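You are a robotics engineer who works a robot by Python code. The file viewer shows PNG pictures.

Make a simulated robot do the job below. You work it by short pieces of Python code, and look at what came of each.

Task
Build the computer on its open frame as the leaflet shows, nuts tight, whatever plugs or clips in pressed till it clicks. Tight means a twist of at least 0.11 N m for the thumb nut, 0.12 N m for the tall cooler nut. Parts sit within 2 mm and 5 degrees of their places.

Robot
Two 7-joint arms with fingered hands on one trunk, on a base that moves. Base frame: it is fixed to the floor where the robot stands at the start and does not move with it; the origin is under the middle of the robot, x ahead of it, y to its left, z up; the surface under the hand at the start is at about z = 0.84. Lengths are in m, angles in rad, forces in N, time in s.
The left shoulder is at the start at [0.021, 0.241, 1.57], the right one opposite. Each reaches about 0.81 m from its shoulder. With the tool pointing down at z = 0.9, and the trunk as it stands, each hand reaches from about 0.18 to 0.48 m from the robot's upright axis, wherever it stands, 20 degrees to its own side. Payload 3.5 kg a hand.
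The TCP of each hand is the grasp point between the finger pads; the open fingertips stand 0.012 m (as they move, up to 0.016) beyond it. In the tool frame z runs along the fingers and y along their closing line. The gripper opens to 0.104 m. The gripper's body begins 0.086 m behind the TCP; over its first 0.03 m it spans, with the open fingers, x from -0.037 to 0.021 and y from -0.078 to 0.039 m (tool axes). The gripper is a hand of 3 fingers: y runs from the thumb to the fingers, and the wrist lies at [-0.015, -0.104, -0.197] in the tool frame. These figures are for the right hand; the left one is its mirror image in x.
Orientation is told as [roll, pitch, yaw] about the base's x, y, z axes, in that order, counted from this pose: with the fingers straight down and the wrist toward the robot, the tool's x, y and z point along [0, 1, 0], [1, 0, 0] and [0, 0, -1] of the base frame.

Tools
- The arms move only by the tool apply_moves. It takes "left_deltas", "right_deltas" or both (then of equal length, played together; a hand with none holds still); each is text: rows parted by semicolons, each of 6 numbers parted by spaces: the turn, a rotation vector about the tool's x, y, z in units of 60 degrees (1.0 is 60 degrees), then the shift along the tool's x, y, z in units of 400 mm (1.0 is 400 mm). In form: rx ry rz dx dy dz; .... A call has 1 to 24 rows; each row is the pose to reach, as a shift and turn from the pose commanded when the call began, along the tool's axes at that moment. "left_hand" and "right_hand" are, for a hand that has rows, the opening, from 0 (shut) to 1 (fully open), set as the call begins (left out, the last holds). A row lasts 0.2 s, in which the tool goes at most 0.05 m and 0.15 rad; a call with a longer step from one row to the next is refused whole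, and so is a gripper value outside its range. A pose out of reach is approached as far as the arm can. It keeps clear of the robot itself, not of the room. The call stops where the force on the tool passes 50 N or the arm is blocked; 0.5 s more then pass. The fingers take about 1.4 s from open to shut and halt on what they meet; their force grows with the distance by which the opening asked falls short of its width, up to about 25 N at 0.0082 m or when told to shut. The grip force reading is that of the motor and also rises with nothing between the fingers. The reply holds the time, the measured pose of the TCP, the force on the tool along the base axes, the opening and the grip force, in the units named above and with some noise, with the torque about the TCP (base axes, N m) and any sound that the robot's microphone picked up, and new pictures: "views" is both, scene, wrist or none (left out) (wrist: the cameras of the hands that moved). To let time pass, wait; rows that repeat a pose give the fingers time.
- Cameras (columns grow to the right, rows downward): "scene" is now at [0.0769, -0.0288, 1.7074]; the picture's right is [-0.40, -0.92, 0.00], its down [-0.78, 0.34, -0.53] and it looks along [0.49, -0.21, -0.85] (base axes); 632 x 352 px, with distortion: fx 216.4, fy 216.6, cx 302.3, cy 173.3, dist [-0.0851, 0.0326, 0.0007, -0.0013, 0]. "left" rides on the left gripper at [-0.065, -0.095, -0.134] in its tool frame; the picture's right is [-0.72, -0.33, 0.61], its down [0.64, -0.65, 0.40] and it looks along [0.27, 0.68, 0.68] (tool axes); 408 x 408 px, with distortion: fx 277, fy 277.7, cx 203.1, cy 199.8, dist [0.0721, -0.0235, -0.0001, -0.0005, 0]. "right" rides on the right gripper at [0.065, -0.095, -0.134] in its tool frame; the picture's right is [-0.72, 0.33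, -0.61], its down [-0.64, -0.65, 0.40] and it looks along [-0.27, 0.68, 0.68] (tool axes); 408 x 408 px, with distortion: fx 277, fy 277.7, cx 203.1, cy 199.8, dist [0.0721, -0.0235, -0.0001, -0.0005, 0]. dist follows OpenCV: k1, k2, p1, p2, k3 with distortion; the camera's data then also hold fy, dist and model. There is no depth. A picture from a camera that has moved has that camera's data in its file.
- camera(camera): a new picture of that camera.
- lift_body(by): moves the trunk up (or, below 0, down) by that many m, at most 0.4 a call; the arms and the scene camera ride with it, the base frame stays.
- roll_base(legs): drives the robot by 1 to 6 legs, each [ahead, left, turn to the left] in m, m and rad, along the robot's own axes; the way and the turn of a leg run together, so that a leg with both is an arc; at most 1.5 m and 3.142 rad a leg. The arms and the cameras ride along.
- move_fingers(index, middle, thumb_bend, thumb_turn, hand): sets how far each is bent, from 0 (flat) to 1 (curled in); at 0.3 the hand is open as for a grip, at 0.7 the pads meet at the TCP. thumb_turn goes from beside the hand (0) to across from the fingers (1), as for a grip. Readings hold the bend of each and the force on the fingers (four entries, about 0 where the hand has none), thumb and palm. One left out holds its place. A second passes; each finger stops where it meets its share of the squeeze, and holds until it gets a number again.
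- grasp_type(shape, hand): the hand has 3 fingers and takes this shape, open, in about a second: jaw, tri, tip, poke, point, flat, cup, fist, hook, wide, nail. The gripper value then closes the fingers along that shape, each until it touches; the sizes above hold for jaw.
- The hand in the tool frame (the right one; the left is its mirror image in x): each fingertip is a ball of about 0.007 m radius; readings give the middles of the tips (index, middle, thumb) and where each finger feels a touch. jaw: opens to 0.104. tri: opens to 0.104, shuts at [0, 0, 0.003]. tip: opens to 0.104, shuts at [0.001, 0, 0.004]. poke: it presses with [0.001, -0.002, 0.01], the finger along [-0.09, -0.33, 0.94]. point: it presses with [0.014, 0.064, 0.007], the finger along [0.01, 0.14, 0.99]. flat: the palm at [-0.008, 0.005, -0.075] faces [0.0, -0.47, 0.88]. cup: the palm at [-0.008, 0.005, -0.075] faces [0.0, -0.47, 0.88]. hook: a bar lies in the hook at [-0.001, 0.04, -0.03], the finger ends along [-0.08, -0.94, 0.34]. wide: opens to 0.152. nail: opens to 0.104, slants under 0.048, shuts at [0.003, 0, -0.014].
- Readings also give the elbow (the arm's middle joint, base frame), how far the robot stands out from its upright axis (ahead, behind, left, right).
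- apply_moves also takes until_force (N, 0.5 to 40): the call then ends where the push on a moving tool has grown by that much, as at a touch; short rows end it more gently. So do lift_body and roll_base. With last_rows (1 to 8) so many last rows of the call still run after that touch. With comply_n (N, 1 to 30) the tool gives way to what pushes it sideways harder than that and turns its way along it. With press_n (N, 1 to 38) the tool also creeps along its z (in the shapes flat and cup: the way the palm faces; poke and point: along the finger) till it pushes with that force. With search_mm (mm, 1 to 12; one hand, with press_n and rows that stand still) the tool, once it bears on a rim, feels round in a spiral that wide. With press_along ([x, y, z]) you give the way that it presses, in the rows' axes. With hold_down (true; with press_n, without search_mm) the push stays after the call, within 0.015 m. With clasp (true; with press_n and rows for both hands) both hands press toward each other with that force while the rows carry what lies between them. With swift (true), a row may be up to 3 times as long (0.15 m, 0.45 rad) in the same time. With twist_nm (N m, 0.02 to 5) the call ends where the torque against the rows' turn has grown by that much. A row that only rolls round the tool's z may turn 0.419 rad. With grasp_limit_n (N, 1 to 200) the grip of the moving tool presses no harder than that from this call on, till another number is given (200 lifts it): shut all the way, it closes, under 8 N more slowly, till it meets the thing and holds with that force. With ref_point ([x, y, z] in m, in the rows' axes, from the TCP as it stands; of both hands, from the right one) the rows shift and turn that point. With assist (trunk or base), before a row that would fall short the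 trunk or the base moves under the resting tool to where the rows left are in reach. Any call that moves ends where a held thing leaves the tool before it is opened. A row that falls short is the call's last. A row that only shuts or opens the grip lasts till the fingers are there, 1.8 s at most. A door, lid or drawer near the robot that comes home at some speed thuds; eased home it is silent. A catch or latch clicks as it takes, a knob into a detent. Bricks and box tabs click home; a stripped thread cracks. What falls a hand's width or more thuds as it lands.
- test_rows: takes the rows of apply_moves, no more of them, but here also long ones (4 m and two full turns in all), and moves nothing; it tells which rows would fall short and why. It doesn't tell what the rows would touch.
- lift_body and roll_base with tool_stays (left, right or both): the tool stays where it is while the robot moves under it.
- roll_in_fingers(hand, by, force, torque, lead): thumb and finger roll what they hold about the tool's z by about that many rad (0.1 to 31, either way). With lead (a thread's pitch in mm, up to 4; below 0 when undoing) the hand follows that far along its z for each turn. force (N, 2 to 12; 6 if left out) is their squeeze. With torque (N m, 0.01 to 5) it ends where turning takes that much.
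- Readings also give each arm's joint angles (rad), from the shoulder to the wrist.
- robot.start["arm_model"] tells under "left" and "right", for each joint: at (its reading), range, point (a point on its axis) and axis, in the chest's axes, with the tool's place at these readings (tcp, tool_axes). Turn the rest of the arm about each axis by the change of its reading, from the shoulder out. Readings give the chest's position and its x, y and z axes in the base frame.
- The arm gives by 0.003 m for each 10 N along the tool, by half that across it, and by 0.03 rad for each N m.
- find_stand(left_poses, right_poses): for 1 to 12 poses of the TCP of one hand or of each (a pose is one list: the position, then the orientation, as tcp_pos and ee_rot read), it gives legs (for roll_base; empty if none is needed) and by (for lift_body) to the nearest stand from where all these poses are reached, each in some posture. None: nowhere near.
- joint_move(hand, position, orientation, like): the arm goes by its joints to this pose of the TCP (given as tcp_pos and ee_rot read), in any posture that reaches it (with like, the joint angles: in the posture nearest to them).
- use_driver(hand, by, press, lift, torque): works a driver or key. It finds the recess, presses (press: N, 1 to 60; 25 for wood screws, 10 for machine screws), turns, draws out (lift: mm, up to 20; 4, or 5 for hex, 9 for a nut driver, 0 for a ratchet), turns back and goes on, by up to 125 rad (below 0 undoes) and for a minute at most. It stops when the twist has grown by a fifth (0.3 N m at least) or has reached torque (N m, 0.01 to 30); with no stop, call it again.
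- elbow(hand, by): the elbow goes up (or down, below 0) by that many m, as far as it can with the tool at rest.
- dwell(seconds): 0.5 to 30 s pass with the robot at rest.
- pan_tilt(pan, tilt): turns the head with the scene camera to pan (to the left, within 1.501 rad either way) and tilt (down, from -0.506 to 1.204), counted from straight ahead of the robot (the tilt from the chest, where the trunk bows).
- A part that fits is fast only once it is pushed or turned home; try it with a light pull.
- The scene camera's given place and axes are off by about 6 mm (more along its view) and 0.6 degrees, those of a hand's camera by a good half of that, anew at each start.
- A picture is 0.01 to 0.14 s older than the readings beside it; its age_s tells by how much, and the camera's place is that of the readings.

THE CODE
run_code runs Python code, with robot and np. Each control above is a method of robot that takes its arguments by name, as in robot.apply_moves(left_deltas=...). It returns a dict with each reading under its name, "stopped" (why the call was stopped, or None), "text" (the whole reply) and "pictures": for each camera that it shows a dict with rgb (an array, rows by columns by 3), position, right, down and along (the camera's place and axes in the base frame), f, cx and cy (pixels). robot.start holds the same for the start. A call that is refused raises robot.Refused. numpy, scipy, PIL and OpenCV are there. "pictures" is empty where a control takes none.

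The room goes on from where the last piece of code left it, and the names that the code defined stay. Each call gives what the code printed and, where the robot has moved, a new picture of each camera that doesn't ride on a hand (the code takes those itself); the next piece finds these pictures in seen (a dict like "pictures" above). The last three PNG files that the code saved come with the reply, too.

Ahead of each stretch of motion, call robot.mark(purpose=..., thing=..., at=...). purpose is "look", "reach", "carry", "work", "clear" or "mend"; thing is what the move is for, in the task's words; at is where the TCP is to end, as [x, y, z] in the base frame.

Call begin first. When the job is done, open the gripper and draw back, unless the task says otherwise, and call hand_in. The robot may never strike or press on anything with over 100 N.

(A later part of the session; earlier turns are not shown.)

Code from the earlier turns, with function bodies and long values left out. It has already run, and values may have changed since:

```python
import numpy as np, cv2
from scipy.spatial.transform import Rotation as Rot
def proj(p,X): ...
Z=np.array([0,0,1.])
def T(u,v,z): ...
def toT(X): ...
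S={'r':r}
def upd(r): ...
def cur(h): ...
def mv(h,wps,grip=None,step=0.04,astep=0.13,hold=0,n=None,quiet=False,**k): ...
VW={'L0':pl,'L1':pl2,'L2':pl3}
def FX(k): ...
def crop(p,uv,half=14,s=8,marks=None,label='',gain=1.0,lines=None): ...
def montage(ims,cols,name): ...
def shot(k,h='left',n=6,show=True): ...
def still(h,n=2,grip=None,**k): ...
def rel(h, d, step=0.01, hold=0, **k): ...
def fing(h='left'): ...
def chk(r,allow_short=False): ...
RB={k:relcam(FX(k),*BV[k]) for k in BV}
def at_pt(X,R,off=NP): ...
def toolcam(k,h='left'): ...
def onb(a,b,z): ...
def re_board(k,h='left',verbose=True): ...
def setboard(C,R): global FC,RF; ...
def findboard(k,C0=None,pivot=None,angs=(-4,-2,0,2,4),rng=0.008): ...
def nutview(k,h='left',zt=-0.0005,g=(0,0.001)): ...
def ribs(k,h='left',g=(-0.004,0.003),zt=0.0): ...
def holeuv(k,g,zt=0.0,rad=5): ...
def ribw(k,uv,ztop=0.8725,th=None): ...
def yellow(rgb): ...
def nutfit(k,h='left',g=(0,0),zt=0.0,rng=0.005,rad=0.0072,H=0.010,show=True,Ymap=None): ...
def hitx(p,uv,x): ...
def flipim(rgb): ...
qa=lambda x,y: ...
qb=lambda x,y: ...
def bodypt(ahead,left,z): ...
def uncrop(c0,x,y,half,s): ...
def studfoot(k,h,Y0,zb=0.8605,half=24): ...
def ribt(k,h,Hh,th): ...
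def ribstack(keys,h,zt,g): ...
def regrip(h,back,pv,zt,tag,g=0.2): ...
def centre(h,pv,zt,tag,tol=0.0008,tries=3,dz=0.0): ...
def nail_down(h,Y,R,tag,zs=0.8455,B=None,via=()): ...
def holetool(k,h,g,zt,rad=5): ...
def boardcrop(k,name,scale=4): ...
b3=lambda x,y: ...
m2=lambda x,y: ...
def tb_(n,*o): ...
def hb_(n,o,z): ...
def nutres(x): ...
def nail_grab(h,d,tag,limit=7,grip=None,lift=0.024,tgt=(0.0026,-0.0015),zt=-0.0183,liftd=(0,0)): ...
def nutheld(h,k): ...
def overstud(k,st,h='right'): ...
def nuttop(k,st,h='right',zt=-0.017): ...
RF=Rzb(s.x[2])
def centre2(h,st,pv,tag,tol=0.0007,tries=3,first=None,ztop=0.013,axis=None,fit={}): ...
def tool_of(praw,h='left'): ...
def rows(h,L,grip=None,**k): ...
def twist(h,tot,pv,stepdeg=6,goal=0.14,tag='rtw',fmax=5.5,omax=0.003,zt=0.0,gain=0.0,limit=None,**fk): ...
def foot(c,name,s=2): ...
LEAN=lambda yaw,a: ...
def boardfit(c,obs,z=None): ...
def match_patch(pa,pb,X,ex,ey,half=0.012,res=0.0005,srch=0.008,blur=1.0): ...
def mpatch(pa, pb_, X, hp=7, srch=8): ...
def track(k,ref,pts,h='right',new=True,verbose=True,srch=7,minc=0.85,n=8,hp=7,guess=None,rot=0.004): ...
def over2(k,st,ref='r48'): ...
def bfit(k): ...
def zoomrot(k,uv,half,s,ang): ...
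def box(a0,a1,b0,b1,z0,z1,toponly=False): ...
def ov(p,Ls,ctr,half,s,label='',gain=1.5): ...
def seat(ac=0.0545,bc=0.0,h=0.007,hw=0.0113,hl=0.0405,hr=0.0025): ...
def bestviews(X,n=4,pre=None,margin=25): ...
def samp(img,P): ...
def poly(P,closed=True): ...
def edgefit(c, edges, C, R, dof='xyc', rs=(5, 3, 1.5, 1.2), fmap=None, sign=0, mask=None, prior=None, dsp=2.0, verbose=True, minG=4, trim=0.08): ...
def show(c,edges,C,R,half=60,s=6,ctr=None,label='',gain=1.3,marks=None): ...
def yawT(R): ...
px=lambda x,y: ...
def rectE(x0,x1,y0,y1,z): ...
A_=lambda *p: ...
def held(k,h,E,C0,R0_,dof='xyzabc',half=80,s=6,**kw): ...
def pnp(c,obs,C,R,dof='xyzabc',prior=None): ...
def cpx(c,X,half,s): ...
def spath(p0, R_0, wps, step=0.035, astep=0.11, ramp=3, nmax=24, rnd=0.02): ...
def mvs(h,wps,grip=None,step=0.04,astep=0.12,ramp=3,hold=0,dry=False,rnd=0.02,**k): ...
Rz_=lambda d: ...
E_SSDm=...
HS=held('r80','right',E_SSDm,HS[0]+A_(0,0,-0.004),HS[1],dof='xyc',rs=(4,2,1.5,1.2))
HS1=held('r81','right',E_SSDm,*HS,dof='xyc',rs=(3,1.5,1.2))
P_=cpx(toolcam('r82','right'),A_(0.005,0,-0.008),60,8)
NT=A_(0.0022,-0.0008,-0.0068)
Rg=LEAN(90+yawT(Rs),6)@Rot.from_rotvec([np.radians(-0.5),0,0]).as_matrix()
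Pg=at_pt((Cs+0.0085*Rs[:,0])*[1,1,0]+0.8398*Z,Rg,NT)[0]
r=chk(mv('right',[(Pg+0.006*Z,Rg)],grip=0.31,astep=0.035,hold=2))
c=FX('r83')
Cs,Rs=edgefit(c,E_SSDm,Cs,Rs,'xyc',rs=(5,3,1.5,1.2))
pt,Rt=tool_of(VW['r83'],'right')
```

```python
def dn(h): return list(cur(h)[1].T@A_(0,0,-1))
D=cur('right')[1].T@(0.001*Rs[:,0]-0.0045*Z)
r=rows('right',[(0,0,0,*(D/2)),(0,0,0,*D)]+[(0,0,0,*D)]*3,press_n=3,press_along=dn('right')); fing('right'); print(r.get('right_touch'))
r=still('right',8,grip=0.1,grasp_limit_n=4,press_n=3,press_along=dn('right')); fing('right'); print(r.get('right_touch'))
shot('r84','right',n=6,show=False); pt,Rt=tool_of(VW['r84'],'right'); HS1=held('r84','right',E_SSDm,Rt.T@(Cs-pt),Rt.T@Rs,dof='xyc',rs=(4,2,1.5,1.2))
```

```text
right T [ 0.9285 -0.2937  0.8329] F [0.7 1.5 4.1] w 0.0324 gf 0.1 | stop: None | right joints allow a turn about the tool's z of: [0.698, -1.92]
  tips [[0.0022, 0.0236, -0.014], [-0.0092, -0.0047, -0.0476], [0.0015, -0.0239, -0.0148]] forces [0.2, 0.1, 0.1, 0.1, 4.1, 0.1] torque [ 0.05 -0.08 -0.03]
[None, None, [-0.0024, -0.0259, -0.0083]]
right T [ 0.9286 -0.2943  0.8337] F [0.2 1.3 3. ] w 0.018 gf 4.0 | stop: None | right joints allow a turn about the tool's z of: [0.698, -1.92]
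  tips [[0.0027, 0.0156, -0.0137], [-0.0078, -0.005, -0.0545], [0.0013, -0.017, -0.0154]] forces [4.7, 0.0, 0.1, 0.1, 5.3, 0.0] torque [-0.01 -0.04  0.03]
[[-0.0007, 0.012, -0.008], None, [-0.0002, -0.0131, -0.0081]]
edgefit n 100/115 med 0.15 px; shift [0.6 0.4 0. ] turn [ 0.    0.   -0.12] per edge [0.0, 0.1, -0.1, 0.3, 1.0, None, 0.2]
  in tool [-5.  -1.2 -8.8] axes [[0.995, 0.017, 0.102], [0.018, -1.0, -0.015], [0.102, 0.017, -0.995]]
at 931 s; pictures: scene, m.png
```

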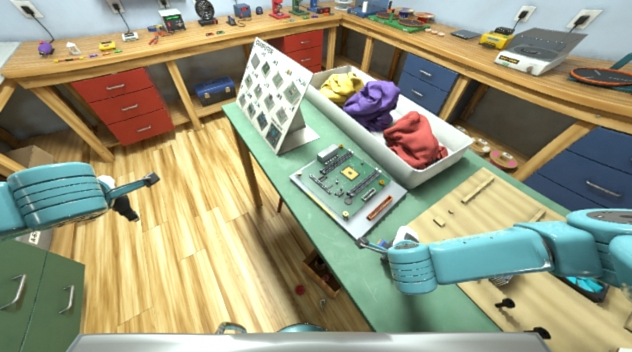

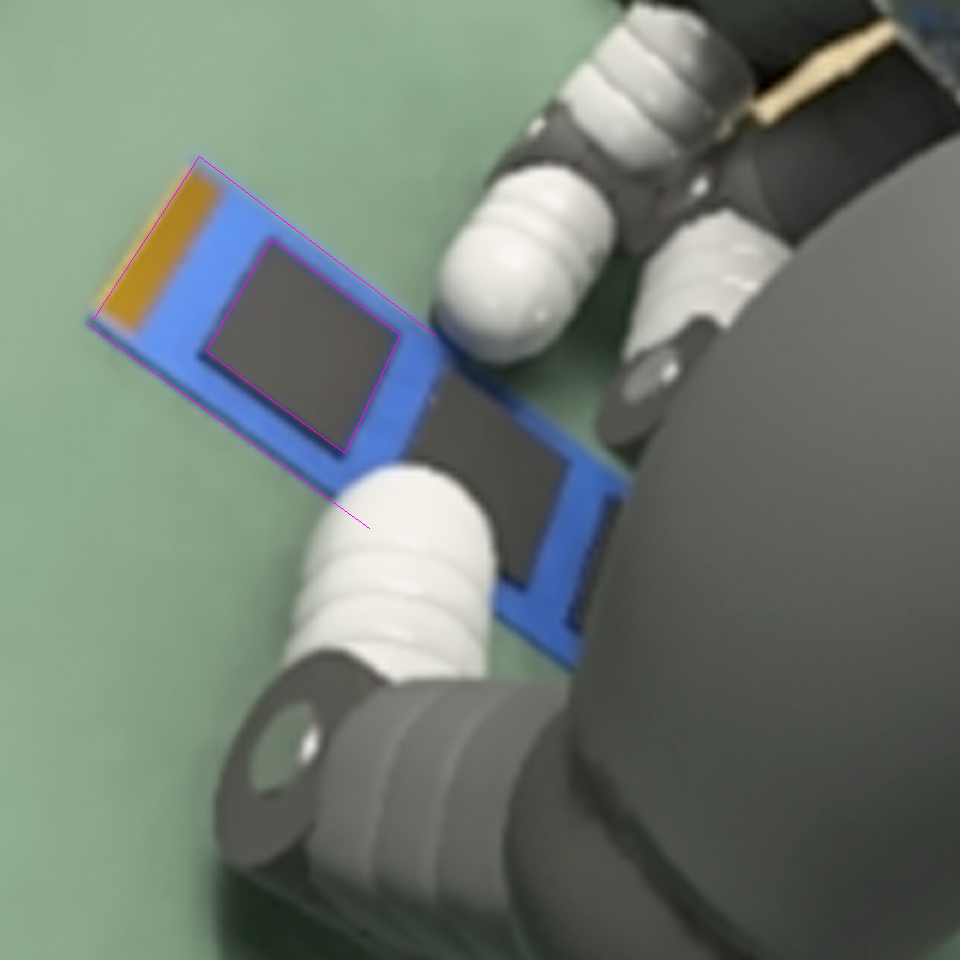

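```python
r=rel('right',(0,0,0.007),step=0.007,hold=1,grasp_limit_n=2.5,grip=0.1); fing('right'); print(r.get('right_touch'),r['time'])
shot('r85','right',n=6,show=False); HS2=held('r85','right',E_SSDm,*HS1,dof='xyc',rs=(3,1.5,1.2))
r=upd(robot.dwell(seconds=1.0)); fing('right'); print(r.get('right_touch'),r['time'],r['right_gripper_width'])
shot('r86','right',n=6,show=False); HS3=held('r86','right',E_SSDm,*HS2,dof='xyc',rs=(3,1.5,1.2))
montage([crop(toolcam(k,'right'),proj(toolcam(k,'right'),A_(0.005,0,-0.008)),60,8,gain=1.3,label=k,lines=[proj(toolcam(k,'right'),HS1[0]+np.array(e)@HS1[1].T) for e in E_SSDm]) for k in ('r85','r86')],2,'m.png')
```

```text
right T [ 0.9279 -0.2936  0.8384] F [-0.   0.1 -0.9] w 0.0177 gf 2.5 | stop: None | right joints allow a turn about the tool's z of: [0.698, -1.745]
  tips [[0.0027, 0.0156, -0.0137], [-0.0078, -0.005, -0.0545], [0.0035, -0.0173, -0.0145]] forces [2.7, 0.0, 0.1, 0.1, 2.7, 0.1] torque [-0.04  0.01 -0.01]
[[-0.0015, 0.0111, -0.0077], None, [-0.0007, -0.0109, -0.0084]] 931.9
edgefit n 105/115 med 0.19 px; shift [0.1 0.3 0. ] turn [ 0.    0.   -0.19] per edge [0.1, -0.4, -0.3, 0.0, 1.0, 0.3, 0.2]
  in tool [-4.9 -1.4 -8.8] axes [[0.995, 0.02, 0.102], [0.022, -1.0, -0.014], [0.102, 0.017, -0.995]]
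  tips [[0.0027, 0.0156, -0.0137], [-0.0075, -0.0043, -0.0515], [0.0035, -0.0173, -0.0145]] forces [2.7, 0.1, 0.0, 0.1, 2.7, 0.0] torque [-0.   -0.05 -0.02]
[[-0.0011, 0.0104, -0.008], None, [-0.0007, -0.0113, -0.0078]] 932.9 0.0177
edgefit n 108/116 med 0.20 px; shift [-0.  -0.1  0. ] turn [0.   0.   0.11] per edge [0.0, -0.3, -0.2, 0.0, 0.9, 0.3, 0.2]
  in tool [-4.9 -1.3 -8.8] axes [[0.995, 0.018, 0.102], [0.02, -1.0, -0.015], [0.102, 0.017, -0.995]]
at 933 s; pictures: scene, m.png
```

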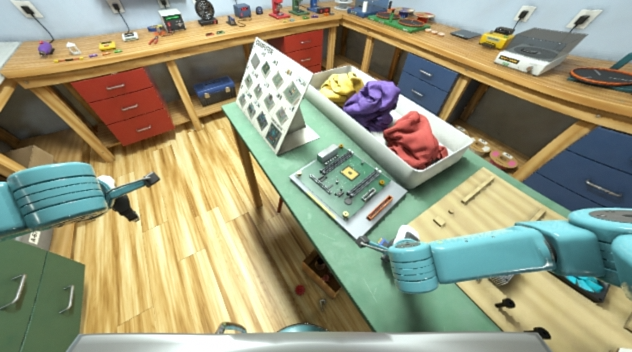

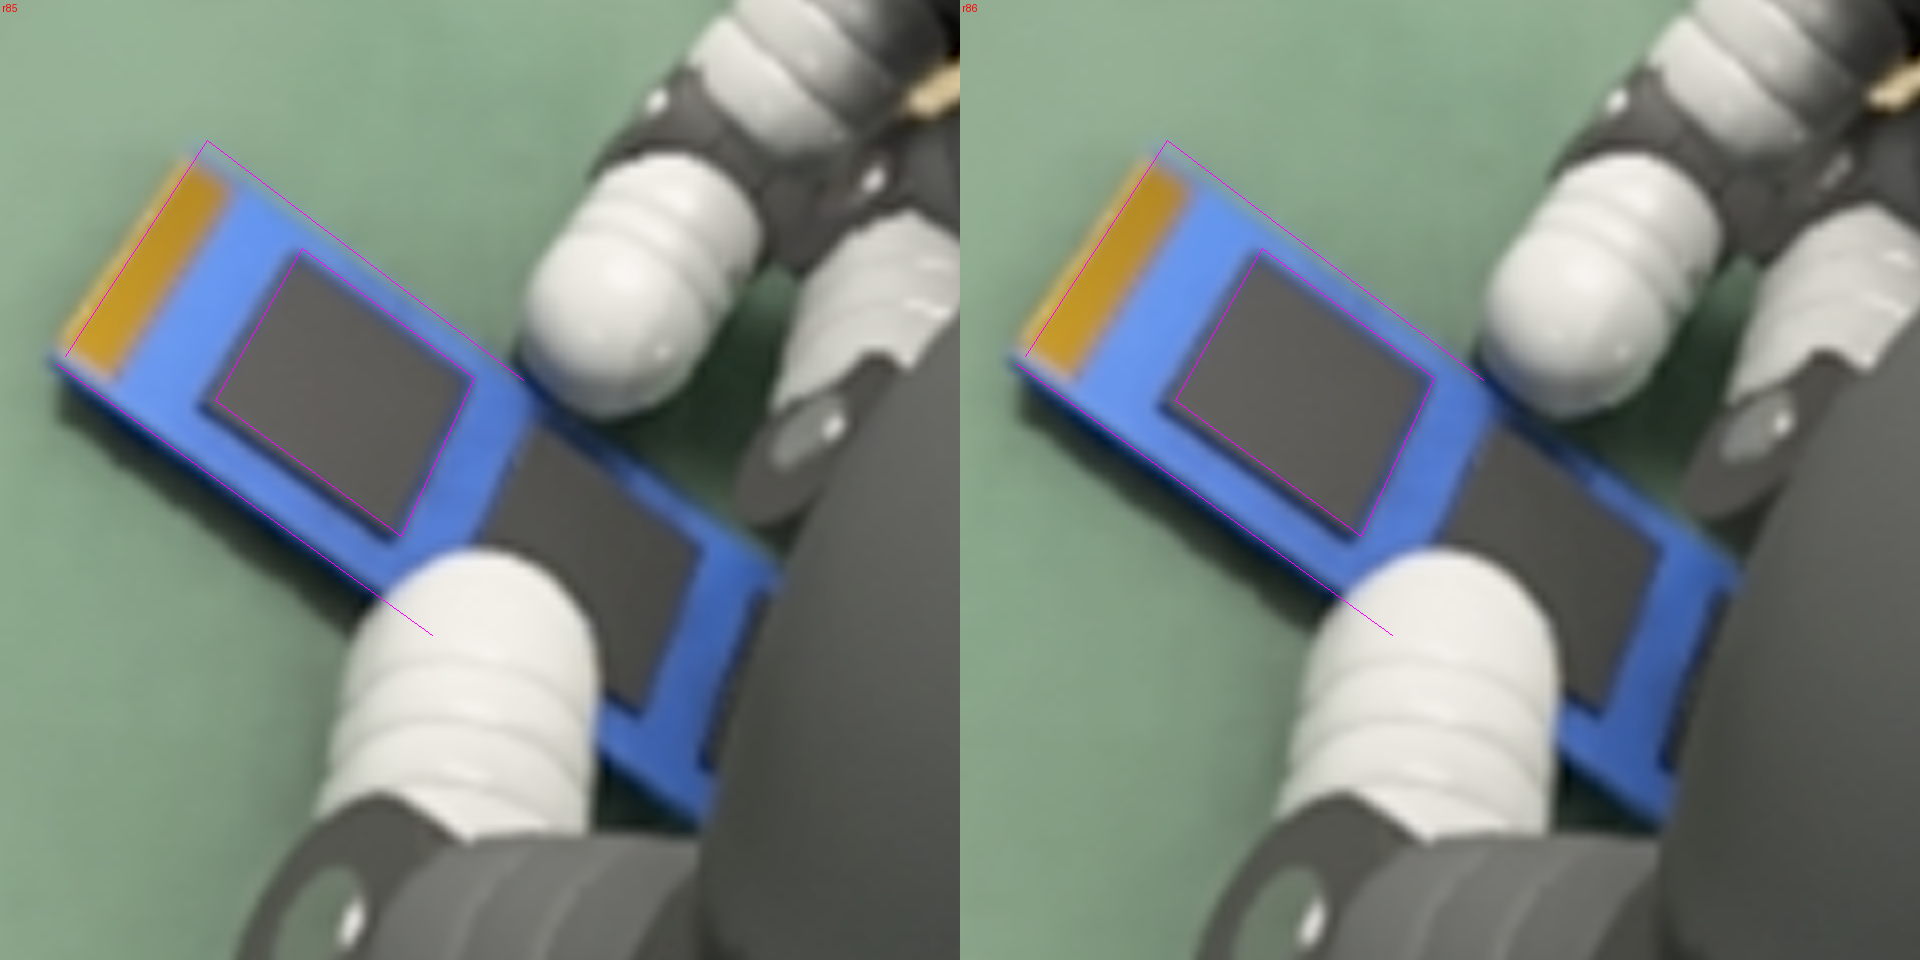

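```python
HS=(HS3[0]+A_(-0.0002,0.0003,0.0003),HS3[1])
def toolfor(Cw,Rw,H):
    R=Rw@H[1].T; return Cw-R@H[0],R
def rv(x=0,y=0,z=0): return Rot.from_rotvec(np.radians([x,y,z])).as_matrix()
R_SS=rv(y=-4)@rv(z=-90)   # SSD in the board frame, back edge low
print(R_SS.round(2))
Ph,Rh=toolfor(onb(0.0545,0,0.0165),RF@R_SS,HS); print(toT(Ph))
p,R=cur('right')
wps=[(p+0.045*Z+T(0,-0.01,0),R),(Ph+0.022*Z,Rh),(Ph,Rh)]
robot.mark(purpose='carry',thing='SSD',at=list(Ph-0.005*Z))
r=chk(mvs('right',wps,step=0.025,ramp=4,rnd=0.012)); fing('right'); print(r.get('right_touch'),r['time'])
shot('r87','right',n=8); pb,tb,Rtb,o=re_board('r87','right')
HS4=held('r87','right',E_SSDm,*HS,dof='xyc',rs=(3,1.5,1.2))
print('SSD in board',((tb+Rtb@HS4[0])*1e3).round(1),(Rtb@HS4[1]).round(3).T.tolist())
```

```text
[[ 0.    1.   -0.07]
 [-1.    0.    0.  ]
 [ 0.    0.07  1.  ]]
[ 0.9477 -0.5381  0.8699]
right T [ 0.9461 -0.5386  0.8685] F [0.6 0.1 0.7] w 0.0178 gf 2.3 | stop: None | right joints allow a turn about the tool's z of: [1.047, -1.745]
   err mm [-1.6 -0.5 -1.4] deg 0.31
  tips [[0.0027, 0.0156, -0.0137], [-0.0075, -0.0043, -0.0515], [0.0023, -0.0166, -0.0152]] forces [2.2, 0.0, 0.1, 0.1, 2.2, 0.1] torque [ 0.   -0.03  0.02]
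[[-0.0023, 0.0108, -0.008], None, [-0.0021, -0.011, -0.008]] 936.4
board: shift [0.5 0.2 1.2] turn [1.27 0.58 0.01] n 19/33 rms 0.32
edgefit n 115/115 med 0.20 px; shift [0.7 1.2 0. ] turn [0.   0.   1.95] per edge [-0.0, -0.1, -0.2, 0.2, 0.3, 0.5, 0.8]
  in tool [-4.4 -2.3 -8.5] axes [[0.995, -0.016, 0.102], [-0.014, -1.0, -0.018], [0.102, 0.017, -0.995]]
SSD in board [53.3 -0.3 14.5] [[0.037, -0.999, 0.024], [0.996, 0.038, 0.077], [-0.078, 0.021, 0.997]]
at 936 s; pictures: scene, l.png, m.png
```

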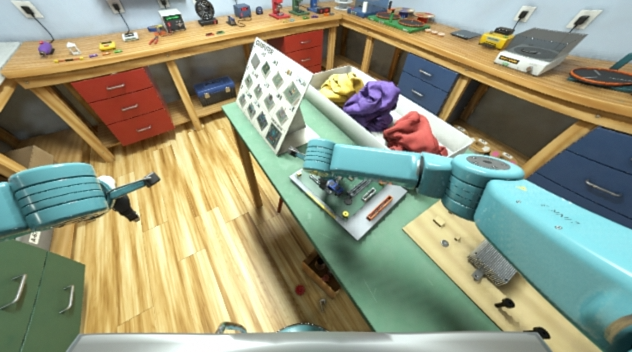

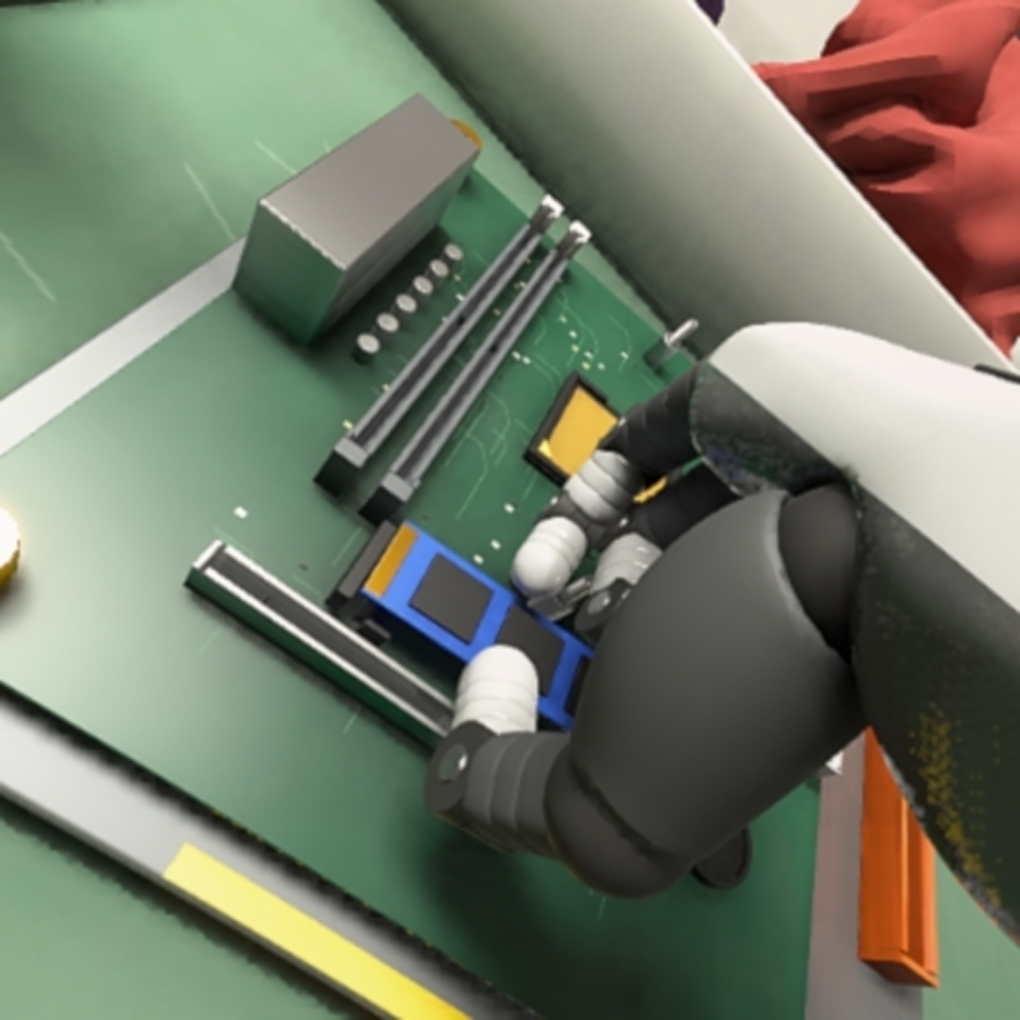

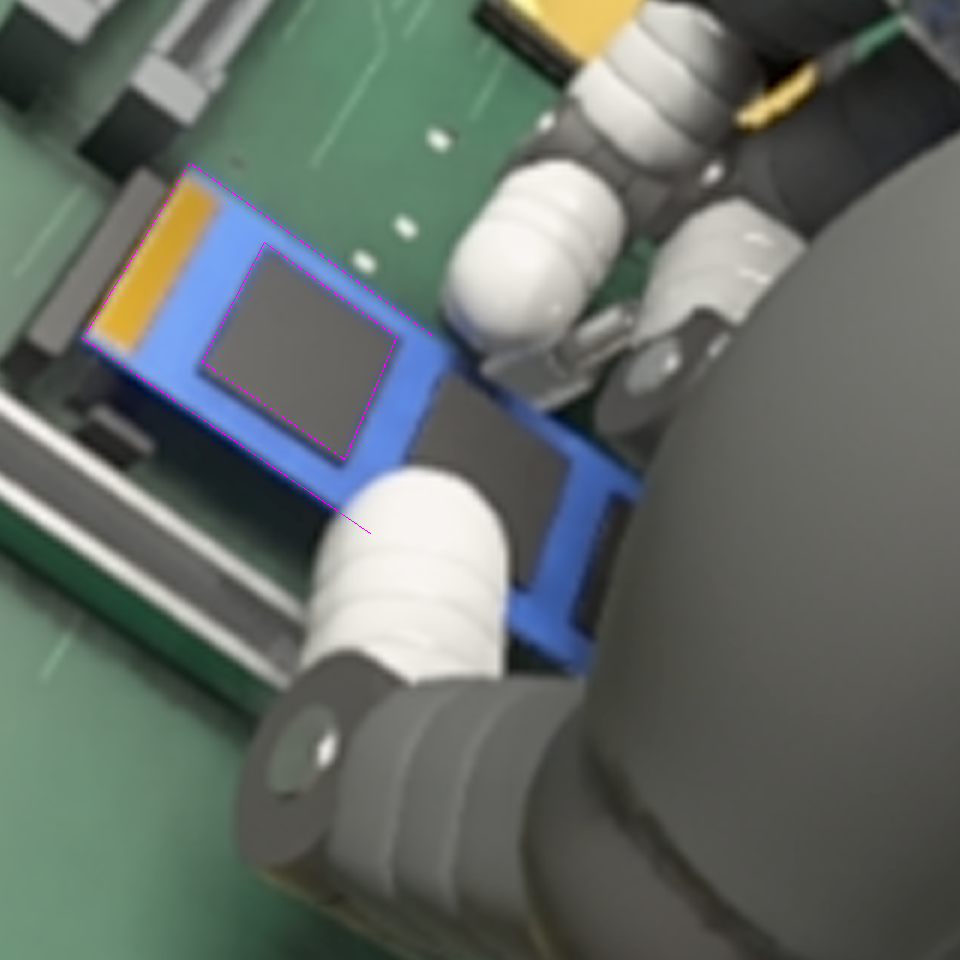

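```python
E_SSDf=[(A_(.04,-.011,0),A_(.04,.011,0)),(A_(.04,.011,-.0012),A_(.013,.011,-.0012)),(A_(.012,-.011,0),A_(.04,-.011,0)),(A_(-.008,.011,-.0012),A_(-.020,.011,-.0012)),(A_(-.009,-.011,0),A_(-.018,-.011,0))]+rectE(.0138,.0302,-.0077,.0077,.001)+[(A_(-.0082,-.0077,.001),A_(-.0082,.006,.001)),(A_(-.0082,-.0077,.001),A_(.004,-.0077,.001)),(A_(.0082,-.0070,.001),A_(.0082,.001,.001))]
for k in ('r84','r86','r87'):
    for dof in ('xyc','xzb','xyzbc'):
        print(k,dof,end=' '); Hh=edgefit(toolcam(k,'right'),E_SSDf,*HS1,dof,rs=(3,1.5,1.2),prior=[0.002 if d in 'xyz' else 0.06 for d in dof])
HS4=Hh
pb=RB['r87']; Cb=tb+Rtb@HS4[0]; Rb=Rtb@HS4[1]; print((Cb*1e3).round(1),Rb.T.round(3).tolist())
L=seat(h=0.008,hw=0.012,hl=0.0414)+box(.0727,.0793,-.0685,.020,0,.0105,True)+[np.array([[.0315,.0045,0],[.0315,.0045,.022]])]+[Cb+np.array(e)@Rb.T for e in E_SSDf]
ov(pb,L,[0.0545,-0.02,0.008],75,9,gain=1.8).save('m.png')
```

```text
r84 xyc edgefit n 131/150 med 0.12 px; shift [ 0. -0.  0.] turn [0.   0.   0.18] per edge [-0.0, 0.0, -0.1, -0.0, 0.1, 0.1, 0.7, None, 0.2, -0.1, 0.1, 0.9]
r84 xzb edgefit n 128/150 med 0.10 px; shift [0.  0.  0.1] turn [0.   0.49 0.  ] per edge [-0.1, 0.1, -0.0, 0.0, -0.3, 0.1, 0.6, None, 0.2, 0.0, 0.1, 0.9]
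r84 xyzbc edgefit n 143/150 med 0.17 px; shift [-0.2 -0.6 -0.6] turn [ 0.    1.61 -1.19] per edge [-0.1, -0.9, -0.2, 0.1, -0.0, -0.0, 0.5, 0.1, 0.3, -0.0, 0.1, 0.8]
r86 xyc edgefit n 132/150 med 0.29 px; shift [ 0.2 -0.3  0. ] turn [0.   0.   0.89] per edge [0.0, -0.2, -0.4, -0.1, -0.1, -0.4, 0.8, None, 0.1, -0.4, -0.0, 0.9]
r86 xzb edgefit n 131/150 med 0.19 px; shift [0.1 0.  0.4] turn [0.   1.81 0.  ] per edge [-0.1, -0.5, -0.2, -0.1, -0.2, -0.1, 0.7, None, 0.1, 0.0, -0.1, 0.9]
r86 xyzbc edgefit n 130/150 med 0.12 px; shift [ 0.1 -0.5 -0.3] turn [ 0.    5.86 -3.11] per edge [0.1, -0.1, -0.0, -0.2, -0.1, -0.0, 0.1, None, 0.7, -0.2, -0.1, 0.5]
r87 xyc edgefit n 95/150 med 0.24 px; shift [0.6 0.8 0. ] turn [0.   0.   0.31] per edge [0.1, 0.5, -0.2, -0.0, -0.1, 1.0, 0.1, None, 0.4, -0.1, -0.2, 0.8]
r87 xzb edgefit n 99/150 med 0.32 px; shift [ 0.6  0.  -0.6] turn [ 0.   -1.08  0.  ] per edge [0.2, 1.2, -0.1, 0.1, 0.1, 0.5, 0.1, -0.2, 0.6, -0.5, -0.6, 0.6]
r87 xyzbc edgefit n 97/150 med 0.19 px; shift [1.1 1.6 1.4] turn [ 0.   -2.33  1.09] per edge [-0.0, 0.5, -0.1, -0.1, -0.0, 0.4, 0.3, None, 0.2, 0.0, -0.6, 1.0]
[53.6 -0.7 16.3] [[0.02, -0.998, 0.063], [0.997, 0.025, 0.077], [-0.078, 0.062, 0.995]]
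at 936 s; pictures: m.png
```

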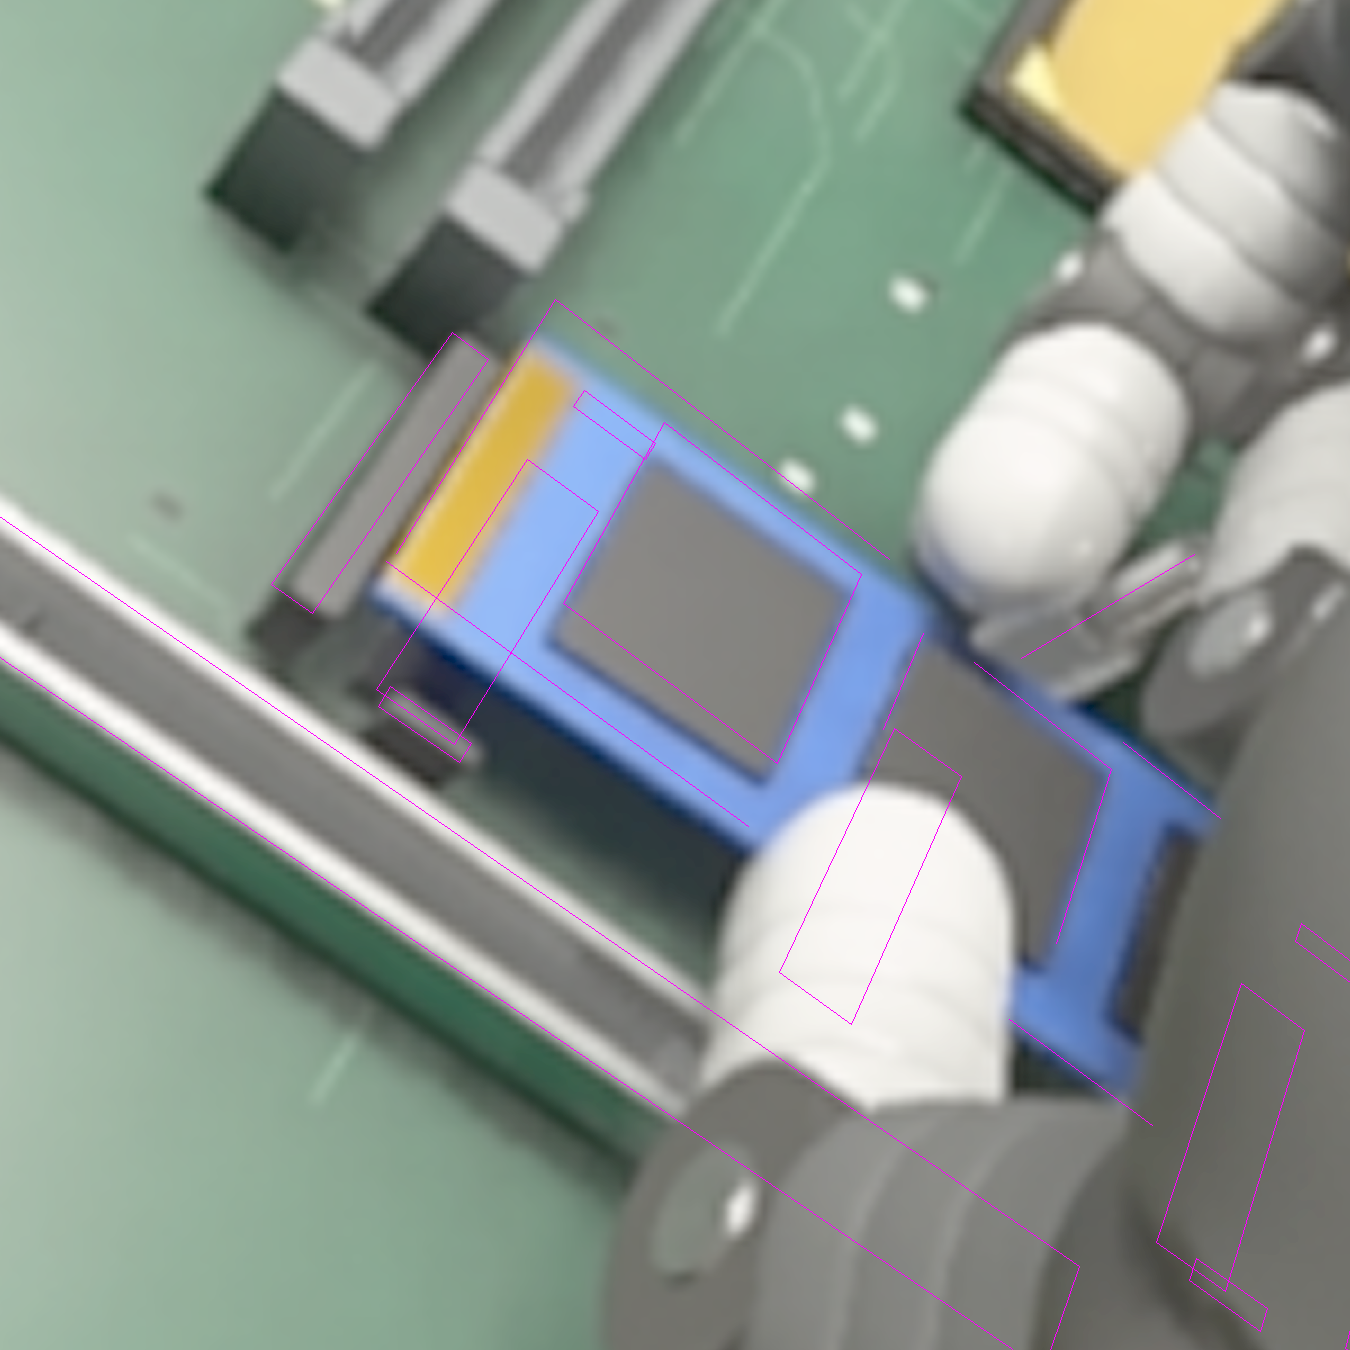

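```python
P_=cpx(pb,A_(0.0545,-0.02,0.008),75,9); pc=toolcam('r87','right')
obs=[((.04,-.011,0),P_(537,335)),((.04,.011,0),P_(378,583)),((.0302,-.0077,.001),P_(652,458)),((.0138,-.0077,.001),P_(855,598)),((.0138,.0077,.001),P_(765,776)),((.0302,.0077,.001),P_(552,638)),((-.0082,-.0077,.001),P_(1105,768)),((-.0082,.0077,.001),P_(1040,963)),((-.0138,-.0077,.001),P_(1180,828)),((-.0138,.0077,.001),P_(1115,1015))]
for dof in ('xyc','xzb','xyzbc'):
    H=pnp(pc,obs,*HS1,dof); H=edgefit(pc,E_SSDf,*H,dof,rs=(1.5,1.2),prior=[0.002 if d in 'xyz' else 0.06 for d in dof]); Cb=tb+Rtb@H[0]; Rb=Rtb@H[1]
    print('  ',dof,(H[0]*1e3).round(1),np.degrees(Rot.from_matrix(HS1[1].T@H[1]).as_rotvec()).round(1),'board',(Cb*1e3).round(1),Rb[:,0].round(3),'gold end',((Cb+0.04*Rb[:,0])*1e3).round(1),'notch end',((Cb-0.04*Rb[:,0])*1e3).round(1))
    if dof=='xzb': HS4=H
print(S['r']['time'])
```

```text
pnp res [-0.1 -0.5  0.4  0.6 -0.5 -1.2 -0.6 -0.8  0.5  0.6 -0.2 -0.7  0.4  0.8  1.   1.1 -0.9 -0.8  0.3  0.6]
edgefit n 140/151 med 0.19 px; shift [ 0.1 -0.2  0. ] turn [0.   0.   0.19] per edge [0.1, -0.2, -0.2, -0.1, 0.0, -0.1, 0.1, 0.3, 0.5, -0.2, 0.1, 0.7]
   xyc [-4.4 -2.4 -8.8] [-0.   0.   2.3] board [53.3 -0.3 14.8] [ 0.043 -0.999  0.024] gold end [ 55.1 -40.2  15.8] notch end [51.6 39.7 13.9]
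pnp res [ 0.4  0.8  0.4  0.2 -0.4 -0.5 -0.6 -0.4 -0.1 -0.  -0.6 -1.1  0.6  1.   0.6  0.6 -0.5 -0.6  0.   0.2]
edgefit n 148/151 med 0.18 px; shift [0.3 0.  0.3] turn [0.   0.15 0.  ] per edge [0.3, 0.1, 0.1, 0.1, 0.1, 0.2, -0.1, 0.5, 0.8, -0.1, 0.1, 0.5]
   xzb [-5.1 -1.2 -7.2] [0.  3.4 0. ] board [52.2  0.3 13.1] [ 0.009 -0.999 -0.038] gold end [ 52.6 -39.7  11.6] notch end [51.9 40.3 14.7]
pnp res [ 0.3  0.7  0.5  0.4 -0.4 -0.5 -0.6 -0.5  0.1  0.1 -0.4 -0.9  0.5  0.9  0.6  0.6 -0.7 -0.7  0.   0.1]
edgefit n 145/151 med 0.09 px; shift [0.5 0.8 1.4] turn [ 0.   -0.48  0.36] per edge [0.1, -0.0, -0.0, 0.0, 0.1, 0.1, -0.0, 0.4, 0.7, 0.0, 0.1, 0.7]
   xyzbc [-4.7 -1.9 -8.2] [0.  2.1 0.9] board [52.9 -0.  14.2] [ 0.023 -1.    -0.014] gold end [ 53.8 -40.   13.7] notch end [52.  40.  14.8]
936.4
at 936 s; pictures: none, as the robot has not moved
```

```python
HS4=H
def nudge(h,d_board,rot_board_deg,pivot_tool,Rtb,n=2,gain=1.0,**k):
    d=Rtb.T@np.array(d_board,float)*gain; w=Rtb.T@np.array(rot_board_deg,float)
    return rows(h,[(*(w*(i+1)/n),*(d*(i+1)/n)) for i in range(n)],ref_point=list(pivot_tool),**k)
def ssd_look(k,H):
    shot(k,'right',n=8,show=False); pb,tb,Rtb,o=re_board(k,'right'); pc=toolcam(k,'right')
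    H=edgefit(pc,E_SSDf,*H,'xyzb',rs=(2,1.5,1.2),prior=[0.001,0.0003,0.0006,0.06]); Cb=tb+Rtb@H[0]; Rb=Rtb@H[1]
    print('  in tool',(H[0]*1e3).round(1),'board',(Cb*1e3).round(1),'gold end',((Cb+0.04*Rb[:,0])*1e3).round(1),'notch end',((Cb-0.04*Rb[:,0])*1e3).round(1),'t',S['r']['time'])
    L=seat(h=0.008,hw=0.012,hl=0.0414)+box(.0727,.0793,-.0685,.020,0,.0105,True)+[Cb+np.array(e)@Rb.T for e in E_SSDf]
    ov(pb,L,[0.0545,-0.02,0.008],65,8,gain=1.8).save('m.png'); return H,Cb,Rb,Rtb
r=nudge('right',(0.0014,0.0002,-0.0016),(0,0,-1.3),HS4[0],Rtb); fing('right'); print(r.get('right_touch'))
HS4,Cb,Rb,Rtb=ssd_look('r88',HS4)
```

```text
right T [ 0.9488 -0.5387  0.8665] F [-0.8  0.2 -0.6] w 0.0178 gf 2.7 | stop: None | right joints allow a turn about the tool's z of: [1.047, -1.92]
  tips [[0.0027, 0.0156, -0.0137], [-0.0075, -0.0043, -0.0515], [0.0023, -0.0166, -0.0152]] forces [2.1, 0.0, 0.0, 0.0, 2.2, 0.0] torque [-0.01 -0.   -0.01]
[[-0.002, 0.0114, -0.0081], None, [-0.0011, -0.0104, -0.008]]
board: shift [-0.4 -0.7 -0.6] turn [ 1.23  1.29 -0.2 ] n 17/33 rms 0.35
edgefit n 148/152 med 0.09 px; shift [0. 0. 0.] turn [ 0.   -0.07  0.  ] per edge [0.1, -0.0, -0.1, 0.1, -0.0, 0.1, -0.0, 0.4, 0.7, 0.0, 0.1, 0.7]
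  in tool [-4.7 -1.9 -8.3] board [56.   0.4 14.7] gold end [ 56.1 -39.6  14.3] notch end [55.8 40.4 15.1] t 937.1
at 937 s; pictures: scene, m.png
```

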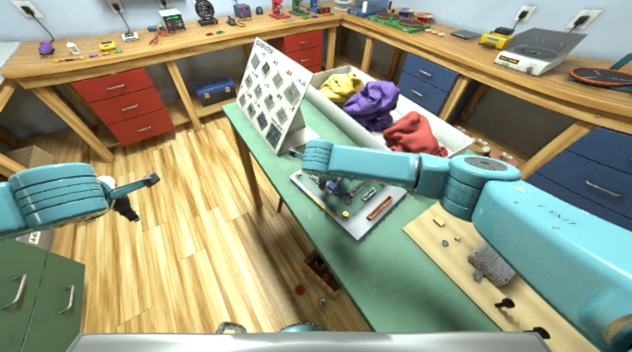

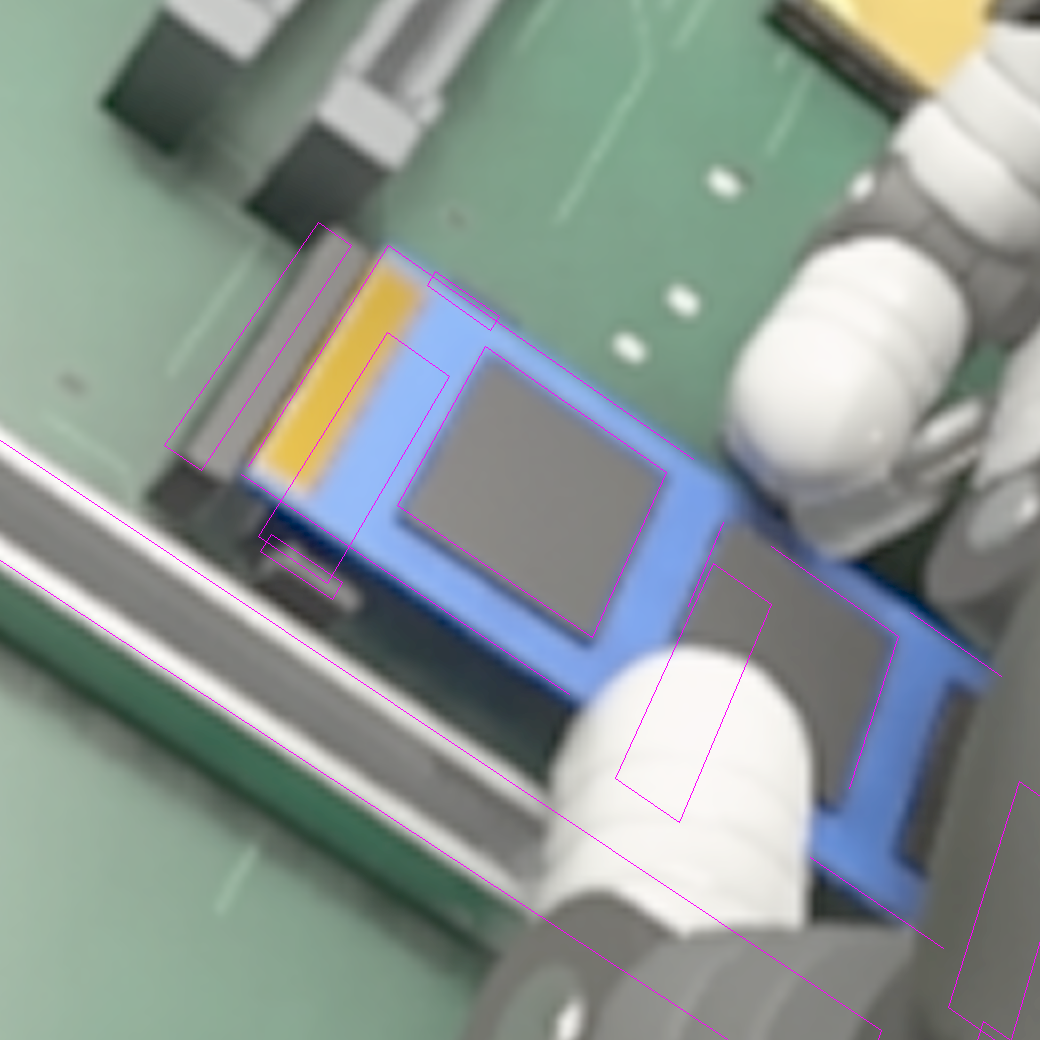

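```python
r=nudge('right',(-0.0007,0.0004,-0.003),(0,0,0),HS4[0],Rtb,n=3,until_force=1.2); fing('right'); print(r.get('right_touch'))
HS4,Cb,Rb,Rtb=ssd_look('r89',HS4)
```

```text
right T [ 0.9488 -0.5391  0.8669] F [ 0.4 -0.2 -0.2] w 0.0176 gf 2.3 | stop: stopped in row 3 (right hand): the force on the tool changed by as much as was asked; the commanded pose now lies on the row's line, as far along as the tool got | right joints allow a turn about the tool's z of: [1.047, -1.745] / stopped in row 3 (right hand): the force on the tool changed by as much as was asked; the commanded pose now lies on the row's line, as far along as the tool got
  tips [[0.0027, 0.0156, -0.0137], [-0.0075, -0.0043, -0.0515], [0.0014, -0.0171, -0.0147]] forces [2.4, 0.1, 0.0, 0.1, 2.4, 0.0] torque [ 0.   -0.04  0.01]
[[-0.0025, 0.0114, -0.0078], None, [-0.0021, -0.0107, -0.0081]]
board: shift [-0.5 -0.   0.8] turn [ 1.32  0.8  -0.07] n 19/33 rms 0.34
edgefit n 143/152 med 0.10 px; shift [-0.2  1.4  2.4] turn [ 0.   -0.15  0.  ] per edge [-0.0, -0.1, 0.0, 0.1, -0.1, 0.1, 0.1, 0.3, 0.2, 0.9, 0.1, 1.2]
  in tool [ -4.6  -3.4 -10.6] board [55.9  0.1 14.8] gold end [ 56.  -39.9  14.5] notch end [55.8 40.1 15.1] t 938.2
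at 938 s; pictures: scene, m.png
```

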